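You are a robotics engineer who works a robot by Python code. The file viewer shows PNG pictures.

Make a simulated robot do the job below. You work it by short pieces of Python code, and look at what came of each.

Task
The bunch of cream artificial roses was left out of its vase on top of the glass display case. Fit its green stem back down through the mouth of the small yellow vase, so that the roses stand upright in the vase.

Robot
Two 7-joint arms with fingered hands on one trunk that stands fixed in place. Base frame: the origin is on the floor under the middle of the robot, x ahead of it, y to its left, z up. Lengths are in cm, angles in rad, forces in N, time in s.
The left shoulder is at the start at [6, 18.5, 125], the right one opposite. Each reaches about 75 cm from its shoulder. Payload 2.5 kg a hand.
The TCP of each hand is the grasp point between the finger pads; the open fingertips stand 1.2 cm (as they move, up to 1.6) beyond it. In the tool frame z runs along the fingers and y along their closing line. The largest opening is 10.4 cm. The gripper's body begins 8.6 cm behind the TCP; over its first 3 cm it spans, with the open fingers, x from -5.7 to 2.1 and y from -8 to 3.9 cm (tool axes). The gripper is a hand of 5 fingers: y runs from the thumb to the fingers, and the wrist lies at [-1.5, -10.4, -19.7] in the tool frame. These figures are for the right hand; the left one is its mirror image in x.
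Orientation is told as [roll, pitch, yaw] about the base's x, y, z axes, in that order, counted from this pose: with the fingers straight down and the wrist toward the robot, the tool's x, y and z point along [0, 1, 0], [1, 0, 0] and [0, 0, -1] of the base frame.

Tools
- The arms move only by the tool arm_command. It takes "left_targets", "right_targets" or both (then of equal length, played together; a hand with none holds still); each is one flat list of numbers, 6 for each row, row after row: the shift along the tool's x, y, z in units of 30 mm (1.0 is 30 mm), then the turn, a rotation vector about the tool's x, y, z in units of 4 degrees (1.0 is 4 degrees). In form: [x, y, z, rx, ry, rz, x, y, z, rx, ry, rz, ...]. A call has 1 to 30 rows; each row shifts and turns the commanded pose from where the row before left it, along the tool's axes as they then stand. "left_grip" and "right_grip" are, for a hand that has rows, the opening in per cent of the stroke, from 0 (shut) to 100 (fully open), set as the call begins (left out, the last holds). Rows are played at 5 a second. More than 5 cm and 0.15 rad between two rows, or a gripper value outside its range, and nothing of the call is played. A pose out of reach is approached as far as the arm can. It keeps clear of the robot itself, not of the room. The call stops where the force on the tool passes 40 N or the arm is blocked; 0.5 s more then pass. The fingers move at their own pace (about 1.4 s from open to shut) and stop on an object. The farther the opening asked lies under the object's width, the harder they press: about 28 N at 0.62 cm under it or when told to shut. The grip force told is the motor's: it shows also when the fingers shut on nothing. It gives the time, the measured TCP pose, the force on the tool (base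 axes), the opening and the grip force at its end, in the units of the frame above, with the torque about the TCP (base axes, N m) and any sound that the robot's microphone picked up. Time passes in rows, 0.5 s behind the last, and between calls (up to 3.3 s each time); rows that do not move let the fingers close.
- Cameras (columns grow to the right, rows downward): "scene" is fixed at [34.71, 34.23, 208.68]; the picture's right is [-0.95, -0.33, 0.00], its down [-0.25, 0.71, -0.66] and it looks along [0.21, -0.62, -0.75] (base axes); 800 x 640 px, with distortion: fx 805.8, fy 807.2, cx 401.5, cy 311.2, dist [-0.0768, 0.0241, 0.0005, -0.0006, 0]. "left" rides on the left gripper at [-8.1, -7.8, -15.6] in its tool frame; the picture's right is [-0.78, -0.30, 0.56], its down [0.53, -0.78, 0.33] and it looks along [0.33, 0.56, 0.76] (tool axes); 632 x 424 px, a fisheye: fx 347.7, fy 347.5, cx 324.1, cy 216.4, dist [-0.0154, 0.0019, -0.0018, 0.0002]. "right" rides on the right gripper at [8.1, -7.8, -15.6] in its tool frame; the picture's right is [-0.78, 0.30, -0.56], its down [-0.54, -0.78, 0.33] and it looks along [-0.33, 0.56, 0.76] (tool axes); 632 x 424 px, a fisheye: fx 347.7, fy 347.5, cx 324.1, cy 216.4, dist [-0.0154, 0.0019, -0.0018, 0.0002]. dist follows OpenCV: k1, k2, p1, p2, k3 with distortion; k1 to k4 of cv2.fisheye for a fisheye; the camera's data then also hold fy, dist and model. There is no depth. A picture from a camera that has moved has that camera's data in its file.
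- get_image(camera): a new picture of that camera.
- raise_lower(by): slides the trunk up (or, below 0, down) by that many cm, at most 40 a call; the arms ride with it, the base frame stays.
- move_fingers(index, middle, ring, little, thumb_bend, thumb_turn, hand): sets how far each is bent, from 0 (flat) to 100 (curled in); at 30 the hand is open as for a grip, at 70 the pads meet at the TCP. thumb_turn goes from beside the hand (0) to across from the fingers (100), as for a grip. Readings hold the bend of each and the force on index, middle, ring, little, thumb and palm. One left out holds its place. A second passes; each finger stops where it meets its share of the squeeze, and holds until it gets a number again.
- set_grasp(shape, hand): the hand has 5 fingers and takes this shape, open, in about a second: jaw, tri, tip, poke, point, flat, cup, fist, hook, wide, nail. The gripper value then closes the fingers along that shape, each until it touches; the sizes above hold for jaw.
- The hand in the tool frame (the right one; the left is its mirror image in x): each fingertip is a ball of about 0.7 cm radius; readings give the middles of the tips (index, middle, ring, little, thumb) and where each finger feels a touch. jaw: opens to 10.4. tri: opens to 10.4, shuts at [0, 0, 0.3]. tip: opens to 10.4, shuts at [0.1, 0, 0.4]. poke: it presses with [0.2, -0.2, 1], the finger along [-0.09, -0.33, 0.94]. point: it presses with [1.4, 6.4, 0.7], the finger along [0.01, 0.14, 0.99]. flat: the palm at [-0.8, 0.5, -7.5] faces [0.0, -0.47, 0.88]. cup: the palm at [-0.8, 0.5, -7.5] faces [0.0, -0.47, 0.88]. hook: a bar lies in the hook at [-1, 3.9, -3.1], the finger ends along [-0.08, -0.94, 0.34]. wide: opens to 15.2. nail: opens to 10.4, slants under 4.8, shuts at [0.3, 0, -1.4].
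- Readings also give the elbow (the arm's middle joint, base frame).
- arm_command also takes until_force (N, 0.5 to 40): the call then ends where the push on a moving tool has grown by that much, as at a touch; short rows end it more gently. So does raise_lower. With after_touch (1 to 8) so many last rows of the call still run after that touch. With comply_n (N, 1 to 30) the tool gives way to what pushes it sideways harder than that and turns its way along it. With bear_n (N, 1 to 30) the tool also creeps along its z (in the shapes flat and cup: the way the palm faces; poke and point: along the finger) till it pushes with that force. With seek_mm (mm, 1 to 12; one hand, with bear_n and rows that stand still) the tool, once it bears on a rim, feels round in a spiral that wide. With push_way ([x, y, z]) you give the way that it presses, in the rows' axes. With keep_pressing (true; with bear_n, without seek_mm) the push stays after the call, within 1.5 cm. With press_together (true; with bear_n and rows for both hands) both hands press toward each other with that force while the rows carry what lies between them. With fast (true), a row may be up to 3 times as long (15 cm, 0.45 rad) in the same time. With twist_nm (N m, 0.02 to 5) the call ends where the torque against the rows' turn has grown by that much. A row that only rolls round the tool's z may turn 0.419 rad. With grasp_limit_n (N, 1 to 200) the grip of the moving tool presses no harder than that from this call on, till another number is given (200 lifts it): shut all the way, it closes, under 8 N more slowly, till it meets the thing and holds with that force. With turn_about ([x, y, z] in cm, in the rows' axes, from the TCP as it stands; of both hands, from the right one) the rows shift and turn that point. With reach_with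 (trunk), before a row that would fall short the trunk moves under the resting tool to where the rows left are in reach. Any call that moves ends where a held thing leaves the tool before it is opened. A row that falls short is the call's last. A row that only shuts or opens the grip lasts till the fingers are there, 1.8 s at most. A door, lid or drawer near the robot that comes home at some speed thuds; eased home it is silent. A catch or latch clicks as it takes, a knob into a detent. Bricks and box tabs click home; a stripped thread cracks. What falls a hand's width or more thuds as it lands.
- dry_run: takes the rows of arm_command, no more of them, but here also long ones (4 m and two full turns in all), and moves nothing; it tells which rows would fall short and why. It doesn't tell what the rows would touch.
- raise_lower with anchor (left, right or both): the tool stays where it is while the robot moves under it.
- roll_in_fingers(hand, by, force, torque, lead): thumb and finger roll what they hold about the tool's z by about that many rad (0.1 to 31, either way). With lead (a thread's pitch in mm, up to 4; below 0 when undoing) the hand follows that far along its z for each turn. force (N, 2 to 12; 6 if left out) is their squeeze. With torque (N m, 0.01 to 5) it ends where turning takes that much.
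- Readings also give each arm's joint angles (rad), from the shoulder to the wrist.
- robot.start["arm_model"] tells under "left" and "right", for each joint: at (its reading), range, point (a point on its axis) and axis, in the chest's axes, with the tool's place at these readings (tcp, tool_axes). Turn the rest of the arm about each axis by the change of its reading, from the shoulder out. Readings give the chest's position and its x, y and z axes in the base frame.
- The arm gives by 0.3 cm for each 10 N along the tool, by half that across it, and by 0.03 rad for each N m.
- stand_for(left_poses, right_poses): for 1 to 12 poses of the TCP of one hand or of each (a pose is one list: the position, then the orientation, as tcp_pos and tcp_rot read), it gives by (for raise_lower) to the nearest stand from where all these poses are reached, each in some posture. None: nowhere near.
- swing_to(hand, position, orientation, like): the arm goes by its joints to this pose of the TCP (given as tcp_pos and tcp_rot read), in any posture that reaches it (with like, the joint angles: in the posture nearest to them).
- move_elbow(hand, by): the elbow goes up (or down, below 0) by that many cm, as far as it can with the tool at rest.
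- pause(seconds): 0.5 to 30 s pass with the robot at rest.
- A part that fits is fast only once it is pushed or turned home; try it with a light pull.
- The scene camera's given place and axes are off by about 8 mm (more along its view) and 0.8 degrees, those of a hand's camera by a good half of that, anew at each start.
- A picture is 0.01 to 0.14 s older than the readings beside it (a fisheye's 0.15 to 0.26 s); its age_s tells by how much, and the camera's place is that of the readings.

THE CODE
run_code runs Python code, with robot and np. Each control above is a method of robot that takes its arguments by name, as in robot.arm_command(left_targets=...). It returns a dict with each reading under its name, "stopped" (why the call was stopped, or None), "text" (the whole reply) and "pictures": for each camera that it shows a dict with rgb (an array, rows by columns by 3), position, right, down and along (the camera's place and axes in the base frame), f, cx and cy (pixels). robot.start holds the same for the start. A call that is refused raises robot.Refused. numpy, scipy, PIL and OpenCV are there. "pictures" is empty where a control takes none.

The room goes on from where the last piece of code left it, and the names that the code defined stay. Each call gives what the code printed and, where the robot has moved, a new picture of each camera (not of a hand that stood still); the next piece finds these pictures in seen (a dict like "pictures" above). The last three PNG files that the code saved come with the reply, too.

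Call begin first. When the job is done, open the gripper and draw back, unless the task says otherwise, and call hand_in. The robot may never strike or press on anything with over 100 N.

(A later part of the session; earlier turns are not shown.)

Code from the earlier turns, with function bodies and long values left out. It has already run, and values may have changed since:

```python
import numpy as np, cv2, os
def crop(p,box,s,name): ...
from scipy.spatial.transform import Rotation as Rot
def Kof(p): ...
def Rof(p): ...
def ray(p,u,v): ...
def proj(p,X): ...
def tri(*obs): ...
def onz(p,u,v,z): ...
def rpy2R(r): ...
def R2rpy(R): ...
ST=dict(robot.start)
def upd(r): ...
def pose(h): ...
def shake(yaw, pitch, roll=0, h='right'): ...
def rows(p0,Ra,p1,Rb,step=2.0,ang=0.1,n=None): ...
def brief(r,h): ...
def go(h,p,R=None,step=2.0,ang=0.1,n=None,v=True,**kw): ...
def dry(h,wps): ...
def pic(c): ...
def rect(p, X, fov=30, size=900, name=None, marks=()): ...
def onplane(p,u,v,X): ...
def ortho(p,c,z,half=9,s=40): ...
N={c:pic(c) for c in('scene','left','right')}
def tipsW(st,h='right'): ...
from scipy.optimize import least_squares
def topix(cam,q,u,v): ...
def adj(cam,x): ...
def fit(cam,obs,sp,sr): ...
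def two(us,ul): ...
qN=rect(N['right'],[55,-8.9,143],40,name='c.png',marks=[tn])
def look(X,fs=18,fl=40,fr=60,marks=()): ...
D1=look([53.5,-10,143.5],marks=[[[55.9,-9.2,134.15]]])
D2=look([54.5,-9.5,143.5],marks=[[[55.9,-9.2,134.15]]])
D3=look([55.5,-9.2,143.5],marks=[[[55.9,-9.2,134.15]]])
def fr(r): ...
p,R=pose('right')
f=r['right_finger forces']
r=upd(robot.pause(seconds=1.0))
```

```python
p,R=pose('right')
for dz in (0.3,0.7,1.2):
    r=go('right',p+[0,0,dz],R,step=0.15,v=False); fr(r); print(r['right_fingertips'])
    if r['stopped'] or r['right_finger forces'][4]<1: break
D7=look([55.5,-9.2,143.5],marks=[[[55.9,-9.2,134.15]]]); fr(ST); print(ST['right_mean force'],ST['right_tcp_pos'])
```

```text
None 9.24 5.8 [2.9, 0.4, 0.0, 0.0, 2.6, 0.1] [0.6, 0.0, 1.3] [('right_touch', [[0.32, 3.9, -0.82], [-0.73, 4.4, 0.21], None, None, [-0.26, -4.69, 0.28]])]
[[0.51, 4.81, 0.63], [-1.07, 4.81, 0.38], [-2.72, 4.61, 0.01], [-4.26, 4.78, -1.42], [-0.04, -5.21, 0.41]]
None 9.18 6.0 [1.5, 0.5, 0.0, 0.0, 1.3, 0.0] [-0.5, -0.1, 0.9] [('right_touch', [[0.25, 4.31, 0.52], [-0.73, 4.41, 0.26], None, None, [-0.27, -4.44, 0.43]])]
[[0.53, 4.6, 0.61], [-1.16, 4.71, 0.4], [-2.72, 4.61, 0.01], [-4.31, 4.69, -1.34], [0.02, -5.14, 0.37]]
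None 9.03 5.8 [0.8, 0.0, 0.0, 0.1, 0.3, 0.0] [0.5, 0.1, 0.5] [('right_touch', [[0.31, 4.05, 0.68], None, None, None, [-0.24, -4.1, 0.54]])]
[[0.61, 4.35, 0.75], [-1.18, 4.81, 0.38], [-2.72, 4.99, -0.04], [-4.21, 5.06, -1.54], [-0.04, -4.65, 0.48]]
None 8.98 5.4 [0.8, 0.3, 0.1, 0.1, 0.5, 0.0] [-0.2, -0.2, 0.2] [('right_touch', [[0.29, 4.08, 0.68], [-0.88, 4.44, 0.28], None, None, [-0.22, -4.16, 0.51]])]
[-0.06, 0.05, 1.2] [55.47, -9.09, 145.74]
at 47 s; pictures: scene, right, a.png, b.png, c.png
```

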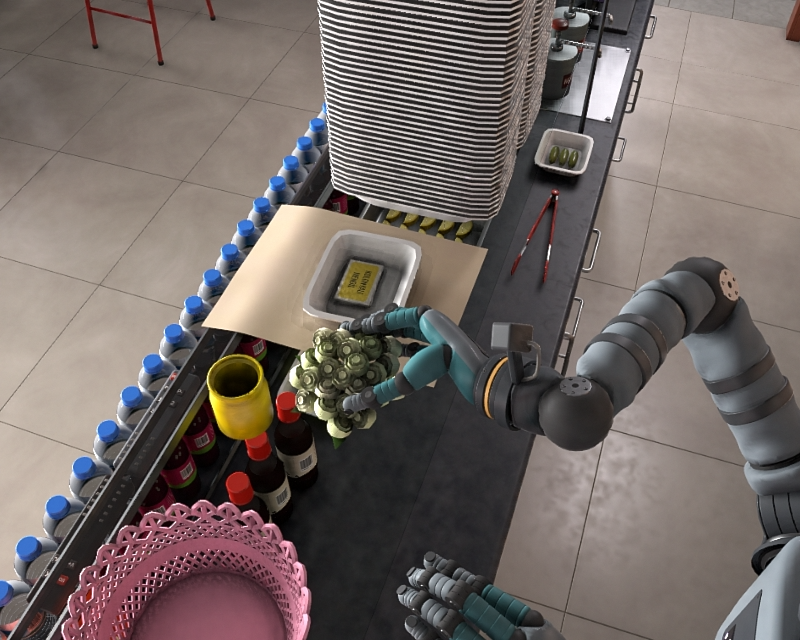

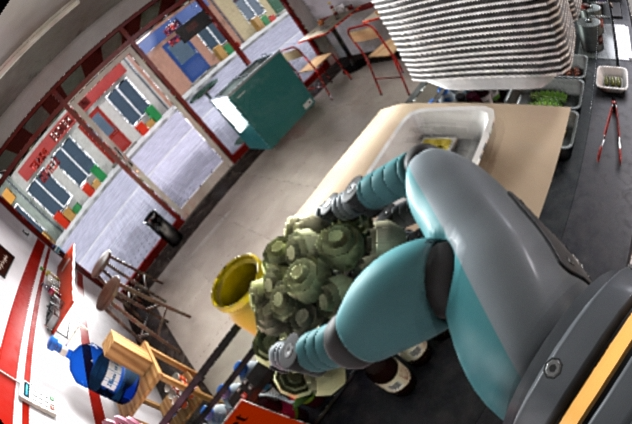

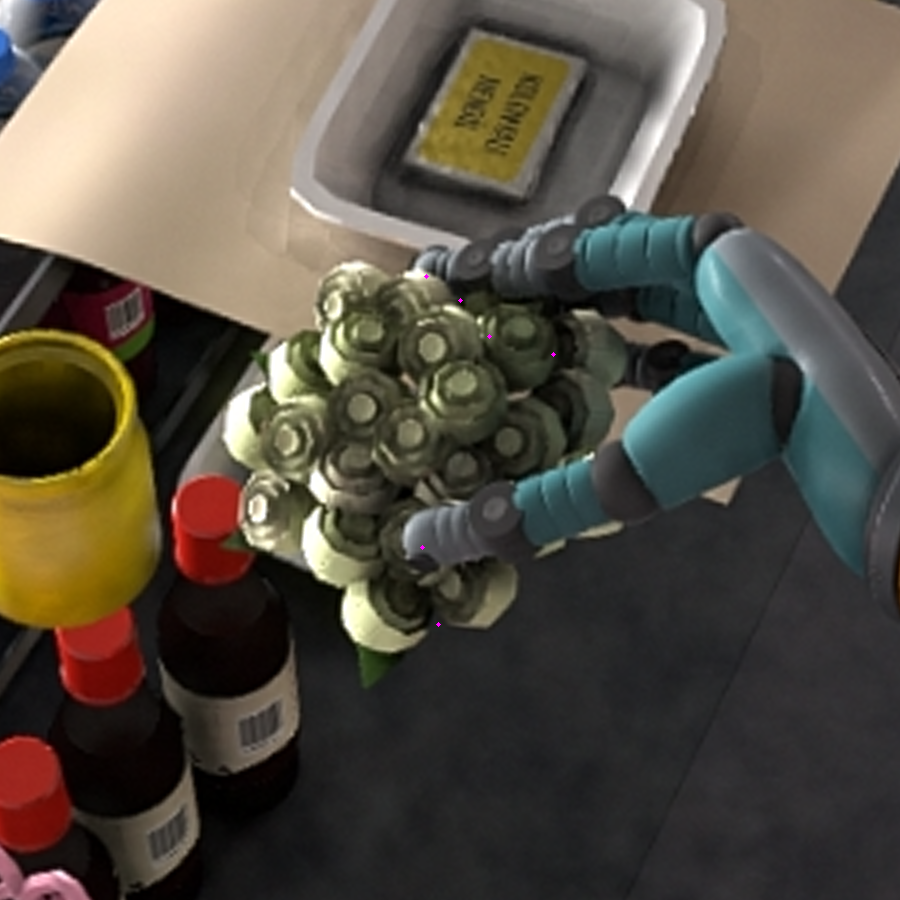

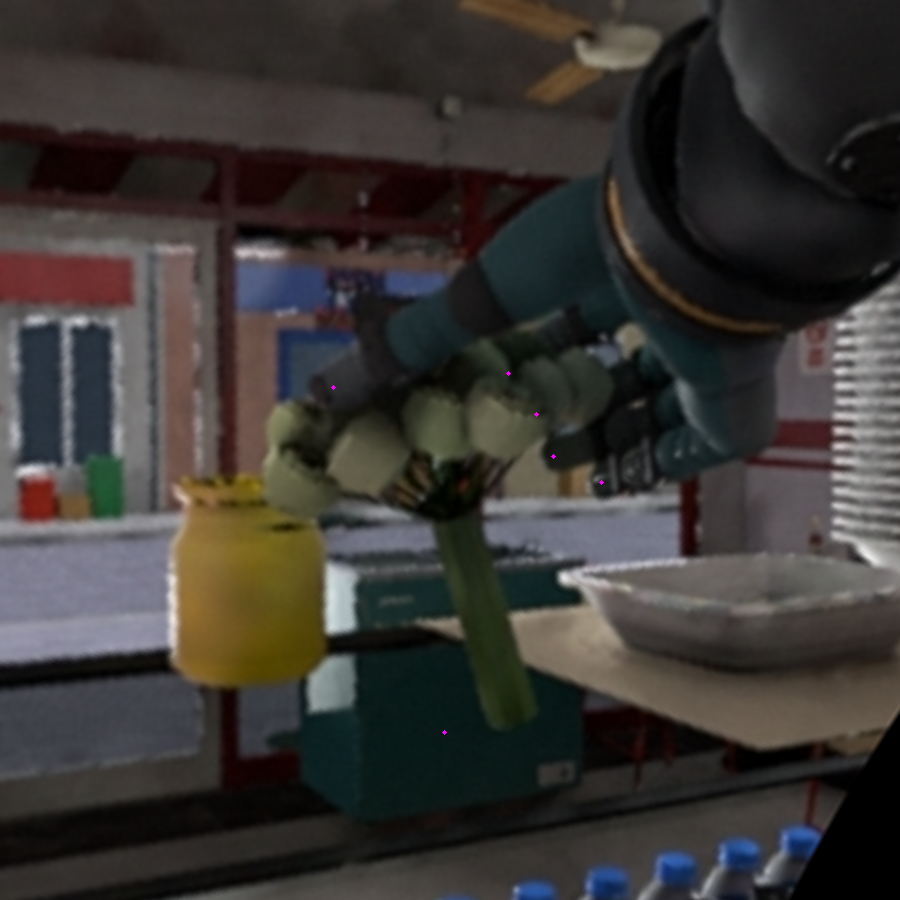

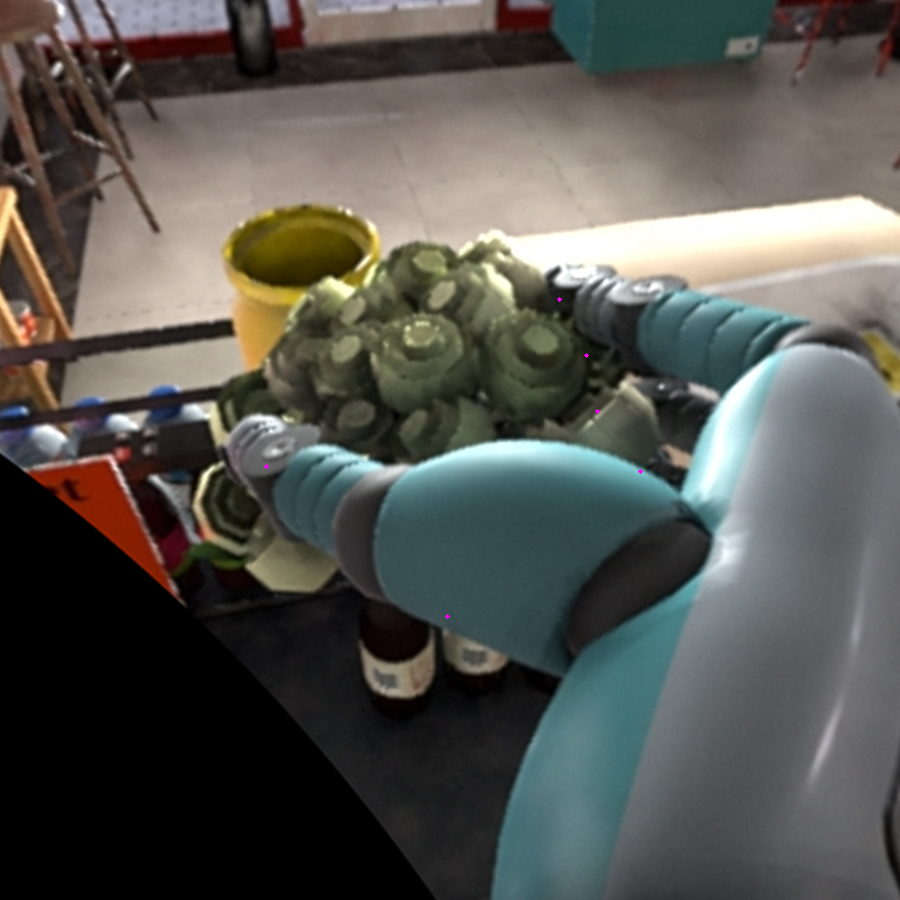

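```python
bS={'b1':(259,461),'b2':(300,388),'b3':(378,358),'b4':(424,384),'b5':(480,340),'b6':(449,307),'b7':(523,398),'b8':(478,418),'b9':(412,483),'F':(547,455),'foot':(436,622)}
views=[(N['right'],qN,{'b5':(493,256),'b12':(606,307),'G':(456,433),'F':(403,374),'b8':(408,297),'foot':(453,680)}),
(D1['right'],D1['qr'],{'b5':(440,271),'b4':(371,271),'b12':(537,313),'G':(446,452),'F':(385,401),'b8':(366,325),'b7':(433,344),'foot':(411,590)}),
(D2['right'],D2['qr'],{'b5':(467,284),'b4':(390,279),'b12':(577,322),'G':(492,490),'F':(418,433),'b8':(389,347),'b7':(449,364),'b9':(281,355)}),
(D3['right'],D3['qr'],{'b5':(490,300),'b4':(408,298),'b8':(410,370),'b7':(476,392),'b9':(300,382),'F':(448,462),'b12':(612,342)})]
names=['b4','b5','b7','b8','b9','F','G','b12','foot']
vo=[(cam,{k:topix(cam,q,*uv) for k,uv in o.items()}) for cam,q,o in views]
X0=np.array([[55.9,-9.2,134.15] if n=='foot' else [55,-9,146.5] for n in names])
def res(z):
    X=dict(zip(names,z[6:].reshape(-1,3))); e=[z[:3]/0.3,z[3:6]/np.radians(0.3)]
    for cam,o in vo:
        c=adj(cam,z[:6]); e+= [(proj(c,X[k])[0]-uv)/1.0 for k,uv in o.items()]
    e+=[(proj(D3['qs'],X[k])[0]-uv)/4 for k,uv in bS.items() if k in X]
    e.append((proj(D3['ql'],X['foot'])[0]-(441,734))/3)
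    return np.concatenate(e)
s=least_squares(res,np.concatenate([np.zeros(6),X0.ravel()])); xR=s.x[:6]
print(xR[:3].round(2),np.degrees(xR[3:]).round(2),np.abs(s.fun).mean())
M=dict(zip(names,s.x[6:].reshape(-1,3)))
for k in M: print(k,M[k].round(2))
M['b3']=onz(D3['qs'],*bS['b3'],147.0);M['b6']=onz(D3['qs'],*bS['b6'],147.0);M['b2']=onz(D3['qs'],*bS['b2'],146.6);M['b1']=onz(D3['qs'],*bS['b1'],145.5)
F0=M['foot'].copy(); M['top']=F0+[0,0,7.25]
def fitpose(D,oS,oR,oL,x0=None):
    cR=adj(D['right'],xR); oR={k:topix(D['right'],D['qr'],*uv) for k,uv in oR.items()}
    def f(x):
        T=lambda k: x[:3]+Rot.from_rotvec(x[3:]).apply(M[k]-F0)
        return np.concatenate([(proj(D['qs'],T(k))[0]-uv)/4 for k,uv in oS.items()]+[(proj(cR,T(k))[0]-uv)/1.5 for k,uv in oR.items()]+[(proj(D['ql'],T(k))[0]-uv)/3 for k,uv in oL.items()])
    s=least_squares(f,np.concatenate([F0,np.zeros(3)]) if x0 is None else x0,loss='soft_l1'); Rb=Rot.from_rotvec(s.x[3:])
    ax=Rb.apply([0,0,1]); print('foot',s.x[:3].round(2),'rotvec',np.degrees(s.x[3:]).round(1),'axis',ax.round(3),'tilt',np.degrees(np.arccos(ax[2])).round(1),'res',np.abs(s.fun).mean().round(2))
    return s.x[:3],Rb
fb,Rb=fitpose(D7,{'b1':(258,510),'b2':(287,440),'b3':(364,407),'b4':(410,434),'b5':(460,381),'b6':(432,347),'b7':(510,440),'b8':(460,464)},{'b5':(420,328),'b4':(346,348),'b12':(540,342),'b8':(357,413)},{'foot':(512,722),'top':(456,520)})
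```

```text
[0.24 0.26 0.1 ] [-0.29 -0.19 -0.11] 0.7594550962891853
b4 [ 55.88  -8.4  147.56]
b5 [ 54.99 -10.05 147.87]
b7 [ 53.61  -9.5  146.65]
b8 [ 54.15  -8.13 147.01]
b9 [ 55.01  -5.81 146.44]
F [ 52.17  -8.44 146.16]
G [ 50.56  -9.69 145.77]
b12 [ 54.05 -12.49 147.1 ]
foot [ 55.81  -9.01 134.15]
foot [ 55.28 -11.46 134.34] rotvec [-17.    1.6  -0.2] axis [0.029 0.292 0.956] tilt 17.1 res 0.67
at 47 s; pictures: none, as the robot has not moved
```

```python
def turn(h,pt,rv_deg,n,shift=(0,0,0),**kw):
    p,R=pose(h); rv=R.T@np.array(rv_deg,float)/n; rw=[]; Rc=R.copy()
    for i in range(n):
        rw+=list(Rc.T@np.array(shift,float)/n/3)+list(rv/4); Rc=Rc@Rot.from_rotvec(np.radians(rv)).as_matrix()
    return upd(robot.arm_command(**{h+'_targets':[float(x) for x in rw]},turn_about=[float(x) for x in R.T@(np.array(pt)-p)],**kw))
PIV=np.array([55.35,-10.62,134.1])
r=turn('right',PIV,[7,-0.7,0],10); fr(r); print(r['right_tcp_pos'],r['right_tcp_rot'],r['right_fingertips'])
D8=look([55.5,-9.2,143.5],marks=[[fb]]); fr(ST); print(ST['right_mean force'])
```

```text
None 8.95 6.2 [0.6, 0.4, 0.0, 0.0, 0.7, 0.0] [0.4, 1.1, 0.4] [('right_touch', [[0.27, 4.1, 0.8], [-0.82, 4.27, 0.3], None, None, [-0.23, -4.15, 0.52]])]
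[55.36, -10.63, 145.76] [1.254, 0.104, -1.185] [[0.61, 4.35, 0.75], [-1.12, 4.63, 0.5], [-2.74, 4.57, 0.09], [-4.21, 4.66, -1.38], [0.16, -4.66, 0.46]]
None 8.95 6.1 [0.6, 0.3, 0.0, 0.0, 0.8, 0.1] [-0.3, 0.8, 0.9] [('right_touch', [[0.18, 3.6, -0.82], [-0.74, 4.29, 0.35], None, None, [-0.23, -4.07, 0.53]])]
[-0.04, -0.06, 0.66]
at 50 s; pictures: scene, right, a.png, b.png, c.png
```

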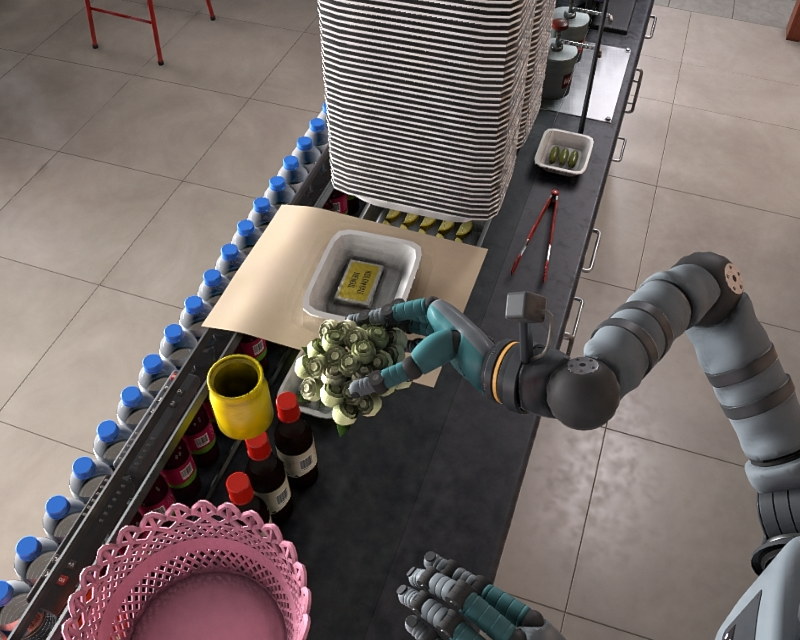

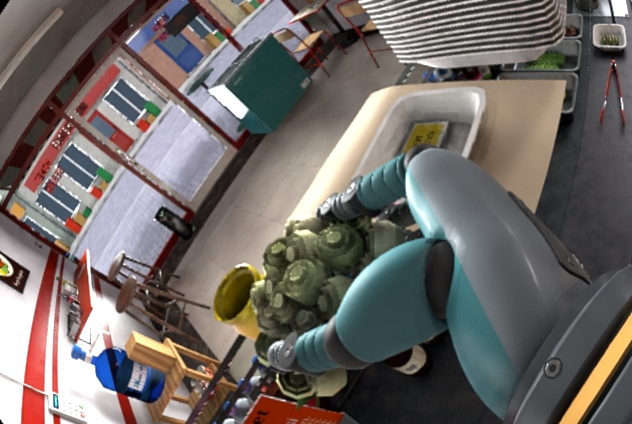

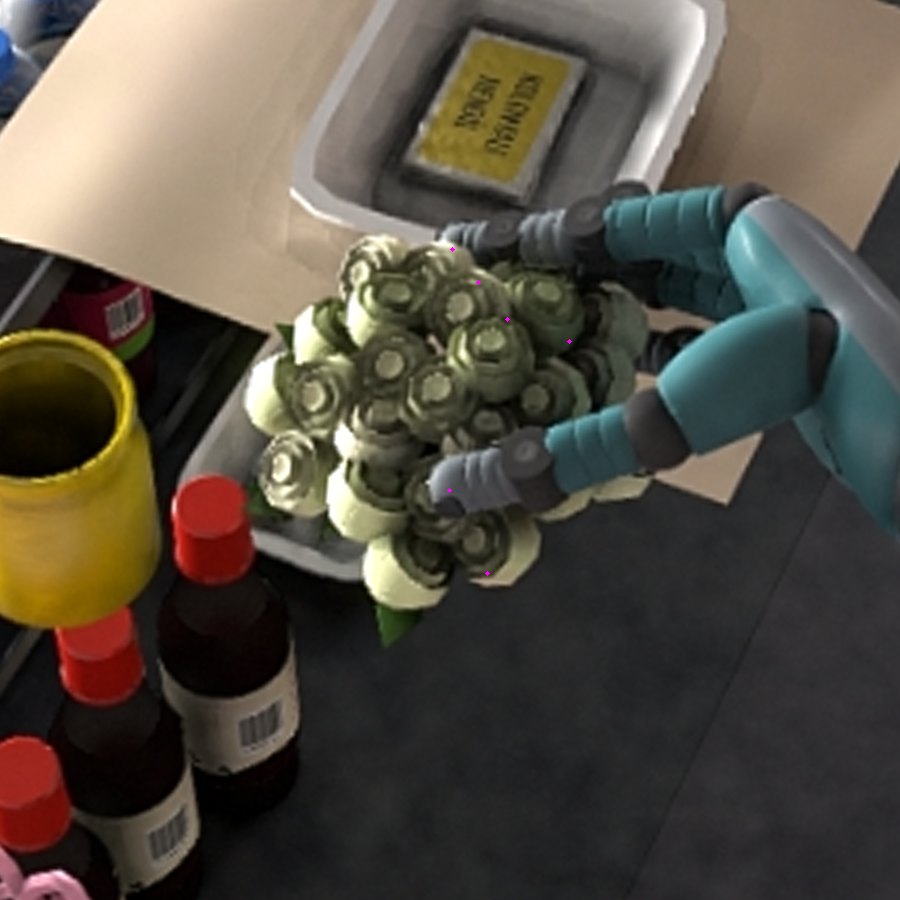

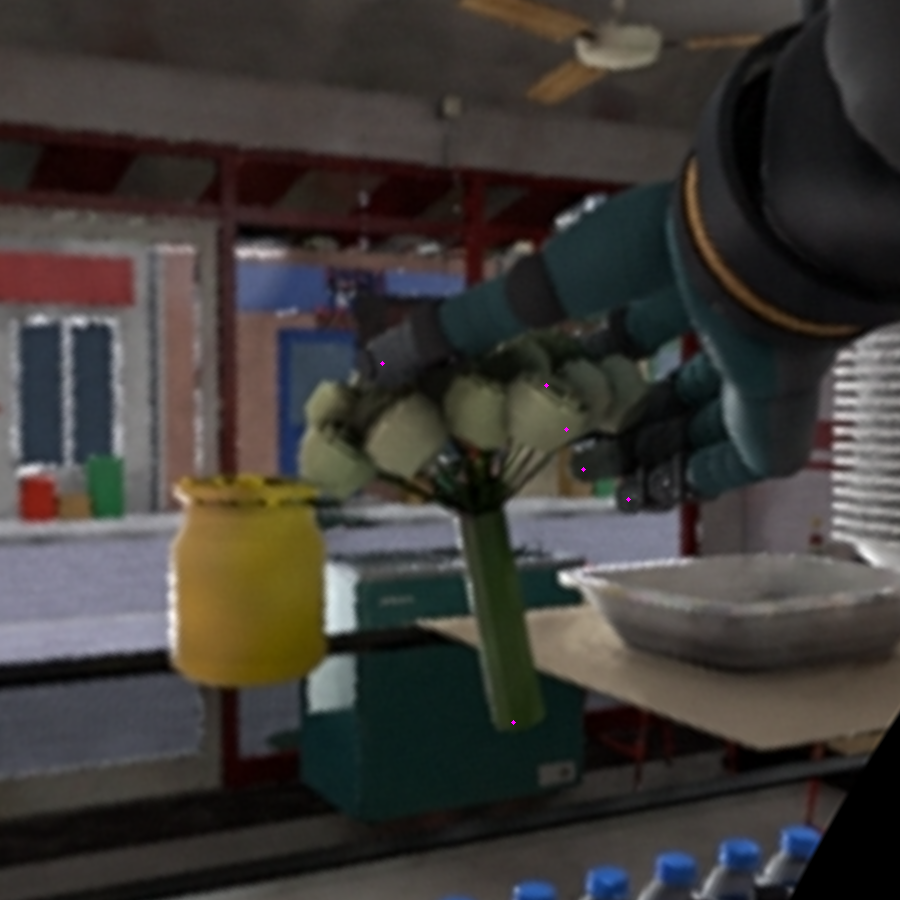

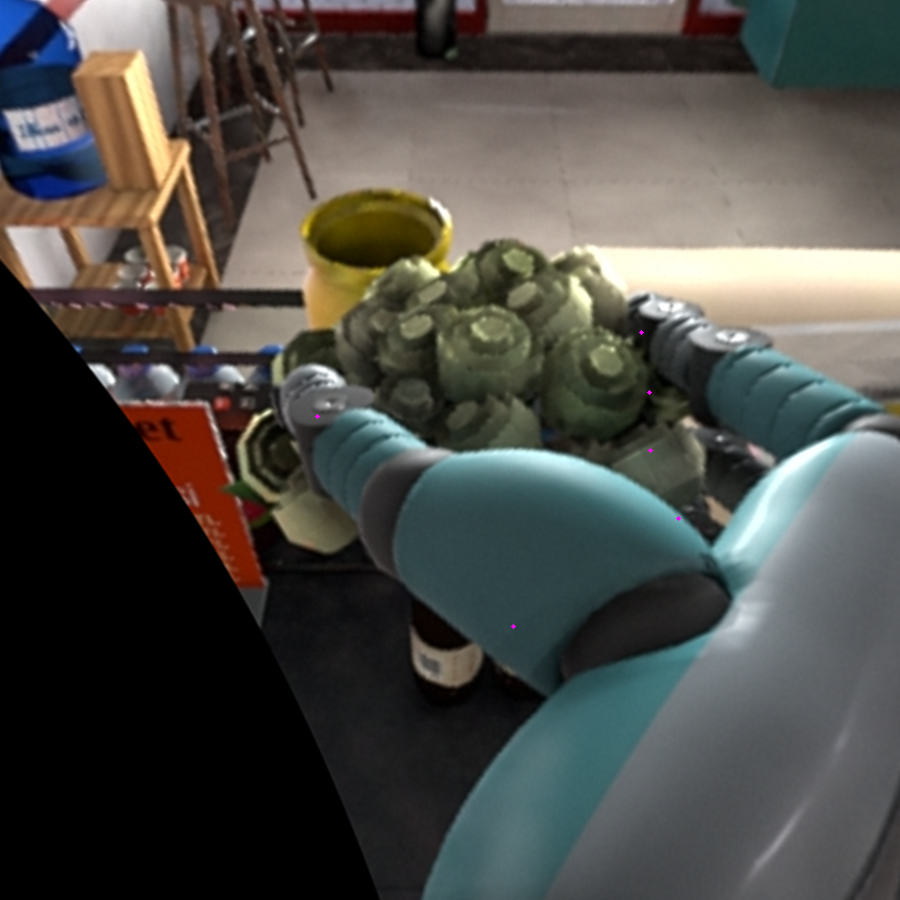

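```python
r=turn('right',PIV+[0,-0.1,0],[9.5,-0.6,0],14); fr(r); print(r['right_tcp_pos'],r['right_tcp_rot'],r['right_fingertips'])
D9=look([55.5,-11.5,143.5],marks=[[fb]]); fr(ST); print(ST['right_mean force'])
```

```text
None 8.95 5.9 [0.6, 0.5, 0.0, 0.1, 0.4, 0.0] [-0.1, -0.4, 0.1] [('right_touch', [None, [-0.76, 4.26, 0.34], None, None, [-0.25, -3.94, 0.48]])]
[55.12, -12.43, 145.61] [1.331, 0.255, -1.173] [[0.61, 4.35, 0.75], [-1.12, 4.63, 0.5], [-2.74, 4.57, 0.09], [-4.21, 4.66, -1.38], [0.16, -4.66, 0.46]]
None 8.95 6.5 [0.5, 0.6, 0.0, 0.0, 0.4, 0.0] [-0.2, 0.5, 0.0] [('right_touch', [None, [-0.86, 4.32, 0.32], None, None, [-0.29, -4.05, 0.5]])]
[-0.16, 0.07, 0.17]
at 53 s; pictures: scene, right, a.png, b.png, c.png
```

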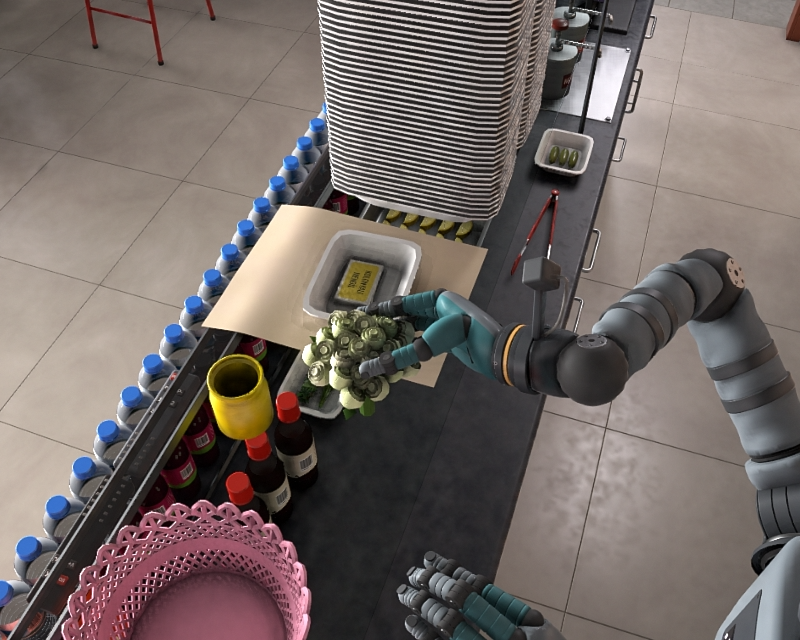

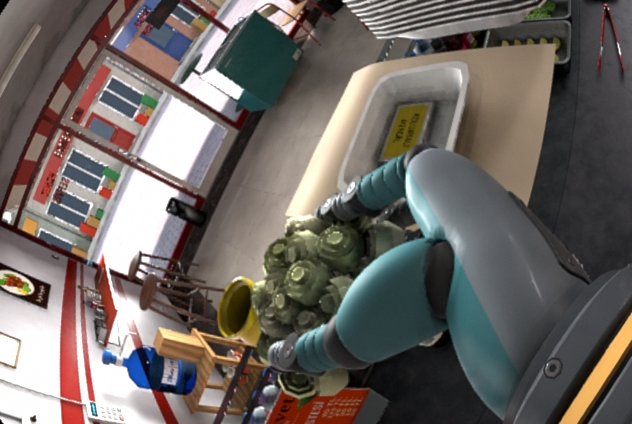

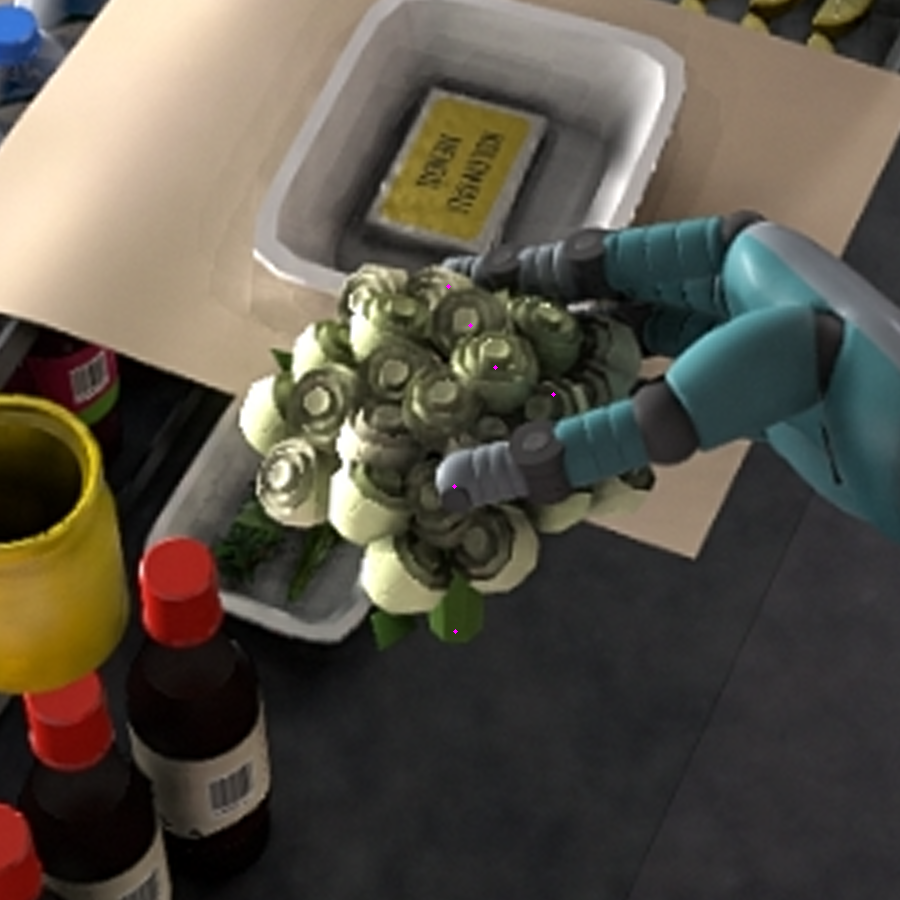

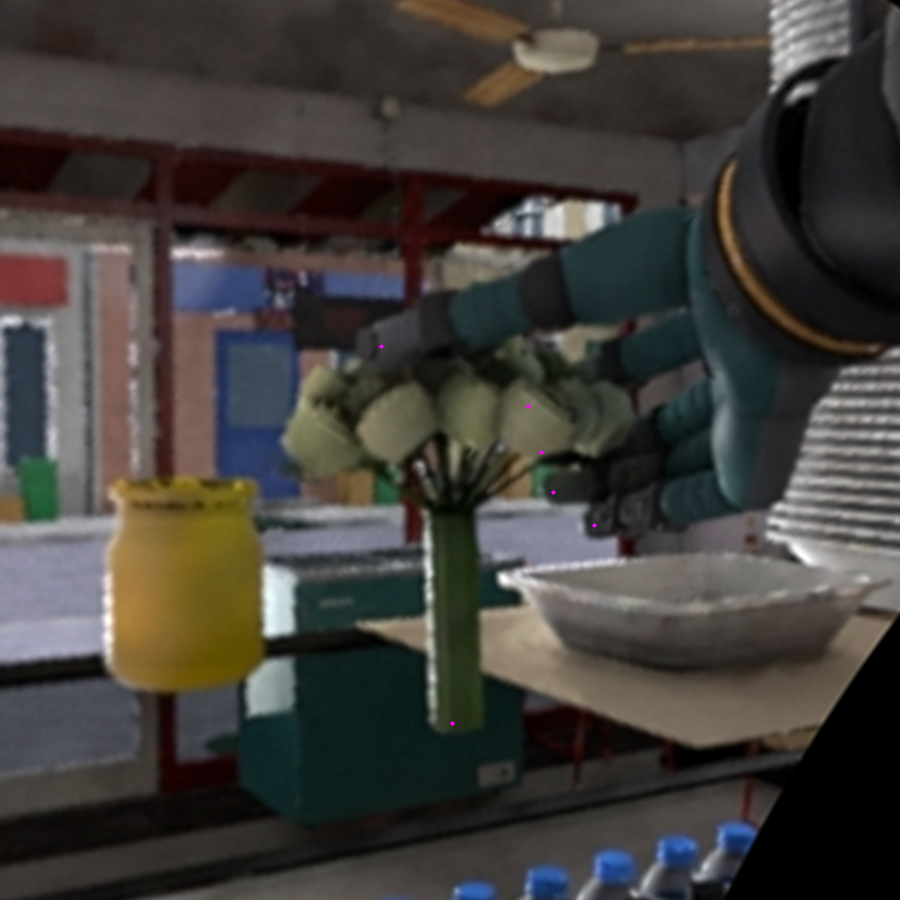

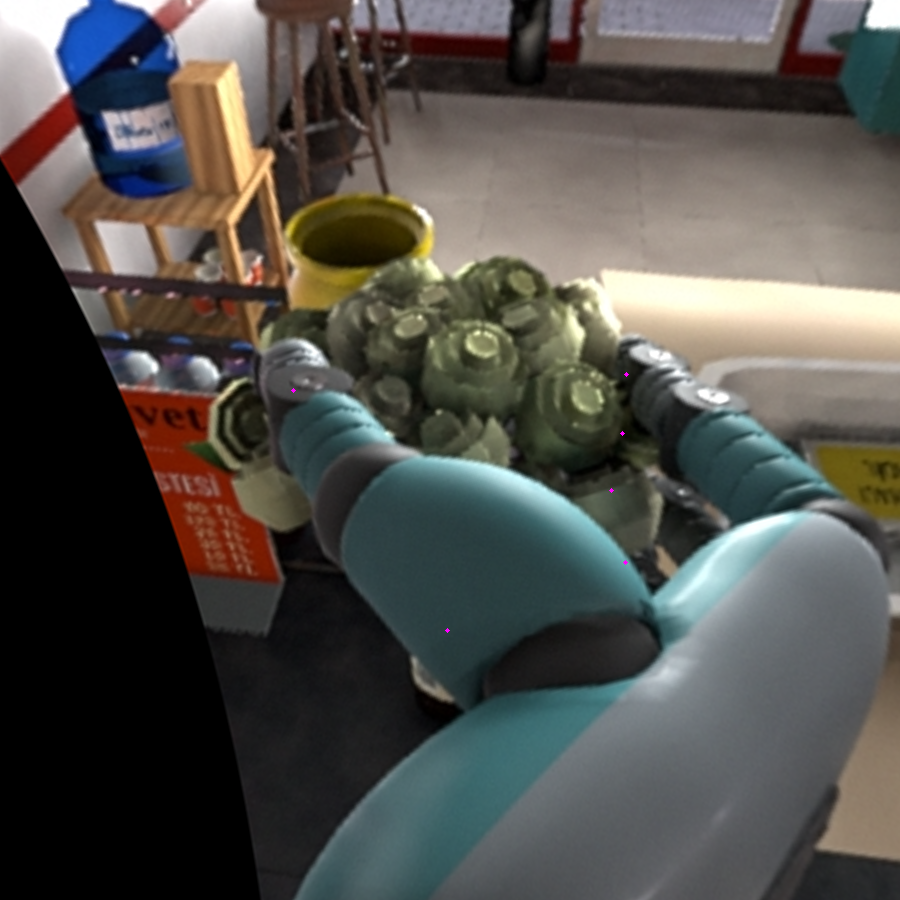

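```python
fb,Rb=fitpose(D9,{'b1':(279,478),'b2':(317,400),'b3':(396,369),'b4':(443,396),'b5':(498,350),'b6':(464,318),'b7':(541,407),'foot':(456,624)},{'b5':(480,342),'b4':(411,325),'b12':(590,397),'b8':(392,392)},{'foot':(457,727),'top':(451,513)})
# check with the undisturbed picture
_=fitpose(D3,{k:v for k,v in bS.items()},{'b5':(490,300),'b4':(408,298),'b8':(410,370),'b12':(612,342)},{'foot':(441,734),'top':(440,510)})
print(ST['right_bend'],ST['right_fingertips'])
```

```text
foot [ 55.54 -11.83 134.09] rotvec [-2.7 -1.4  1.4] axis [-0.025  0.048  0.999] tilt 3.1 res 0.48
foot [ 55.94  -9.11 134.19] rotvec [-0.4 -0.6  0. ] axis [-0.01   0.007  1.   ] tilt 0.7 res 0.38
[39.0, 40.0, 41.0, 42.0, 36.0, 98.0] [[0.61, 4.35, 0.75], [-1.12, 4.63, 0.5], [-2.74, 4.57, 0.09], [-4.21, 4.66, -1.38], [0.16, -4.66, 0.46]]
at 53 s; pictures: none, as the robot has not moved
```

```python
r=turn('right',[55.5,-11.0,134.1],[2.3,0.6,0],6); fr(r); print(r['right_tcp_pos'])
D10=look([55.5,-11.5,143.5],marks=[[fb]]); fr(ST); print(ST['right_mean force'])
```

```text
None 8.95 5.9 [0.5, 0.3, 0.1, 0.0, 0.4, 0.1] [0.3, 0.3, -0.4] [('right_touch', [[0.27, 4.18, 0.8], [-0.83, 4.16, 0.19], None, None, [-0.21, -4.01, 0.52]])]
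[55.26, -13.09, 145.56]
None 8.95 6.1 [0.5, 0.5, 0.0, 0.0, 0.5, 0.0] [-0.1, -0.6, 0.9] [('right_touch', [[0.21, 4.14, 0.83], [-0.77, 4.12, 0.28], None, None, [-0.29, -3.95, 0.44]])]
[-0.15, -0.4, -0.03]
at 56 s; pictures: scene, right, a.png, b.png, c.png
```

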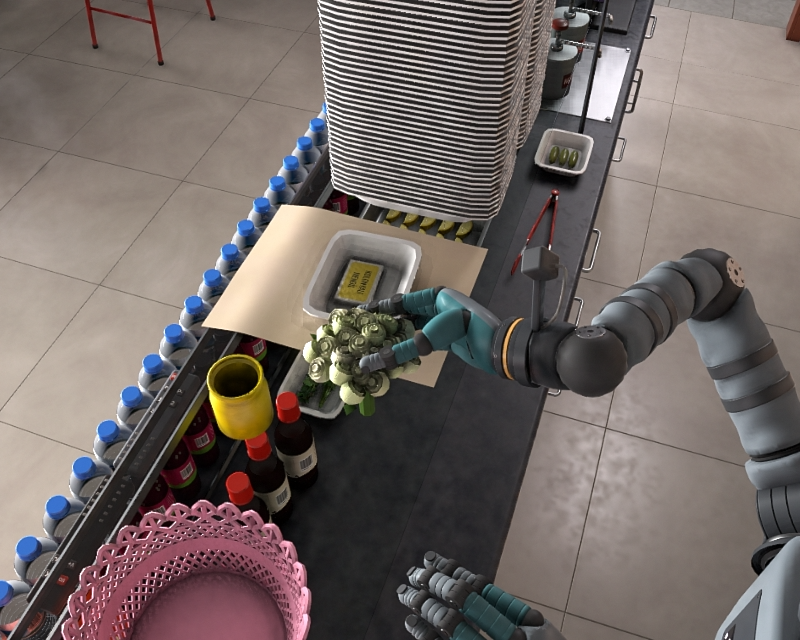

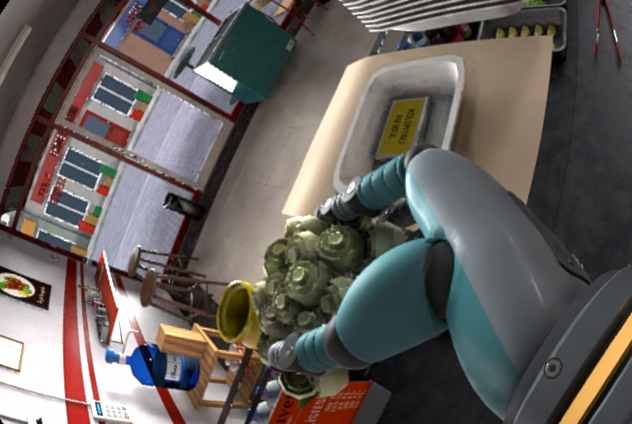

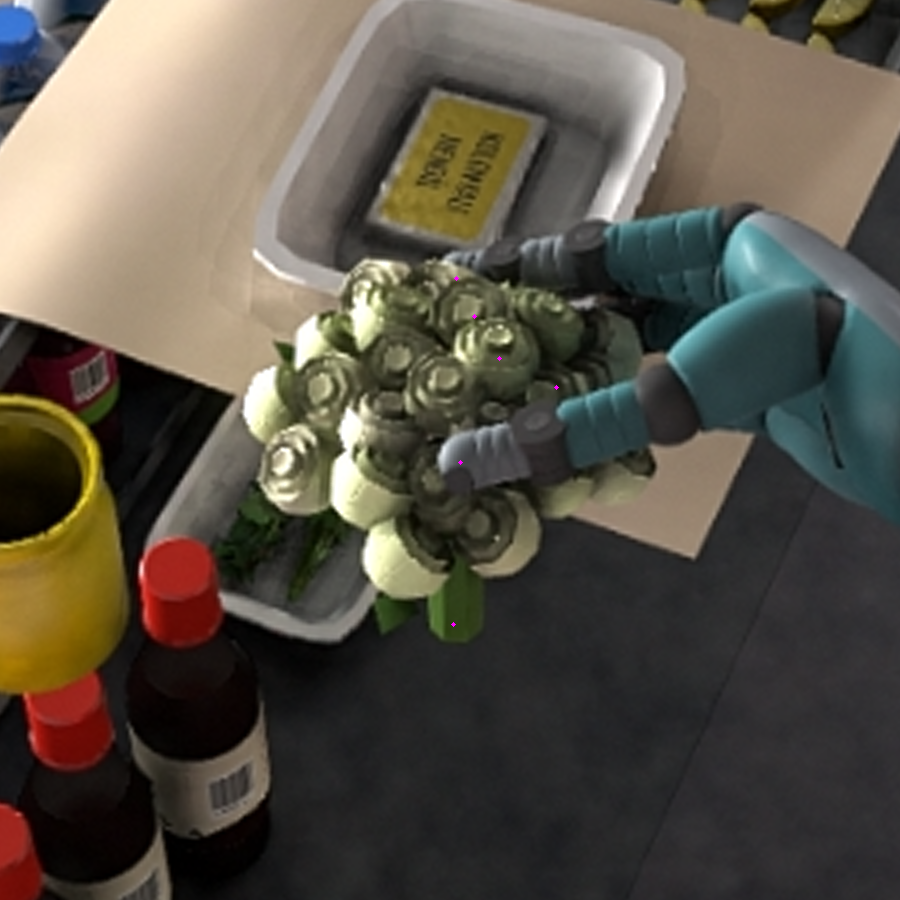

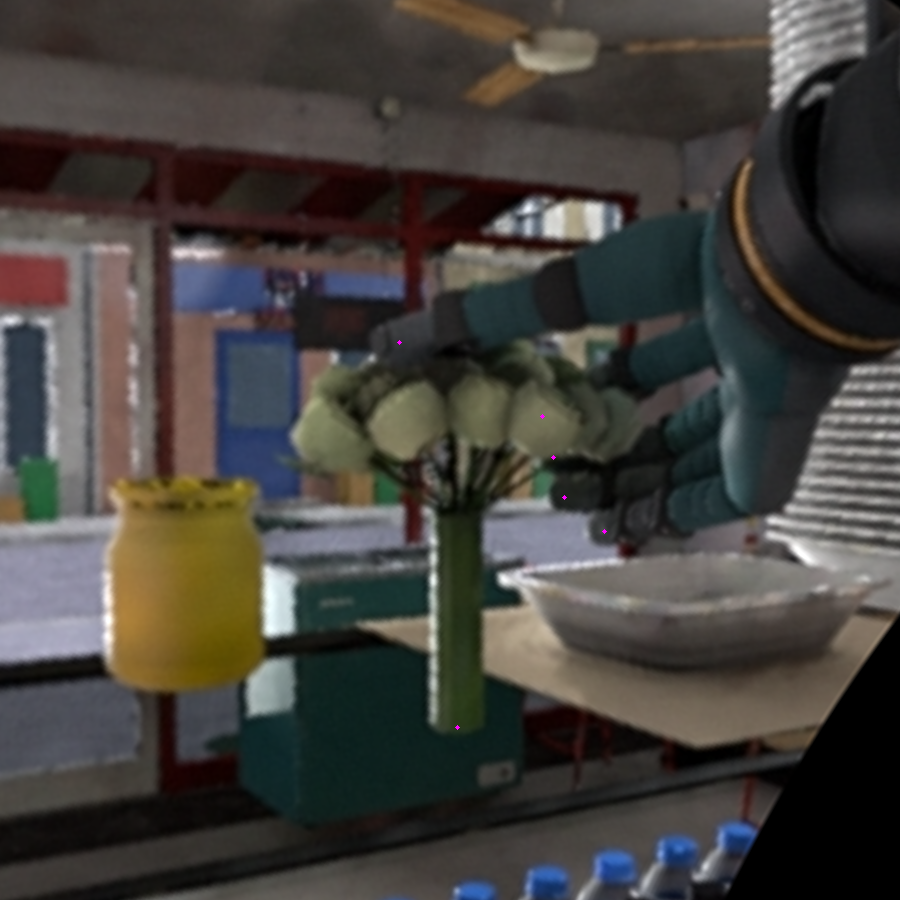

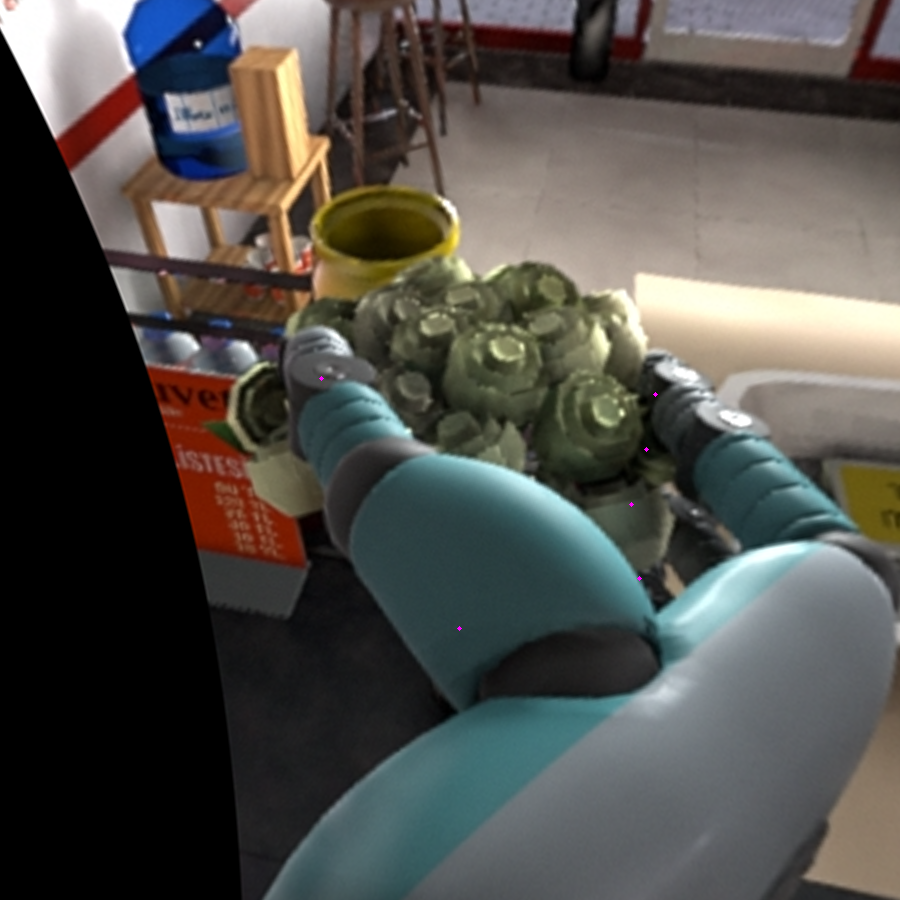

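```python
for g in (62,66):
    r=upd(robot.arm_command(right_targets=[0]*6*3,right_grip=g)); print(g,end=' '); fr(r); print(r['right_fingertips'])
D11=look([55.5,-11.5,143.5],marks=[[fb]]); fr(ST); print(ST['right_mean force'])
```

```text
62 None 9.23 0.0 [1.3, 0.0, 0.1, 0.0, 0.2, 0.0] [1.6, -1.2, 2.2] [('right_touch', [[0.16, 3.99, -0.86], None, None, None, None])]
[[0.46, 4.47, 0.63], [-1.09, 4.8, 0.41], [-2.68, 4.73, 0.05], [-4.19, 4.58, -1.41], [0.17, -4.88, 0.42]]
66 None 9.74 0.0 [0.0, 0.1, 0.0, 0.1, 0.0, 0.0] [1.0, -0.1, -0.4] []
[[0.58, 5.41, 0.35], [-1.25, 5.72, 0.37], [-2.69, 5.67, -0.04], [-4.32, 5.48, -1.87], [-0.03, -5.78, 0.19]]
None 9.74 0.0 [0.0, 0.0, 0.0, 0.0, 0.0, 0.0] [0.0, 0.1, 0.6] [('right_touch', [[0.16, 3.99, -0.86], None, None, None, None])]
[-0.02, -0.13, -0.19]
at 60 s; pictures: scene, right, a.png, b.png, c.png
```

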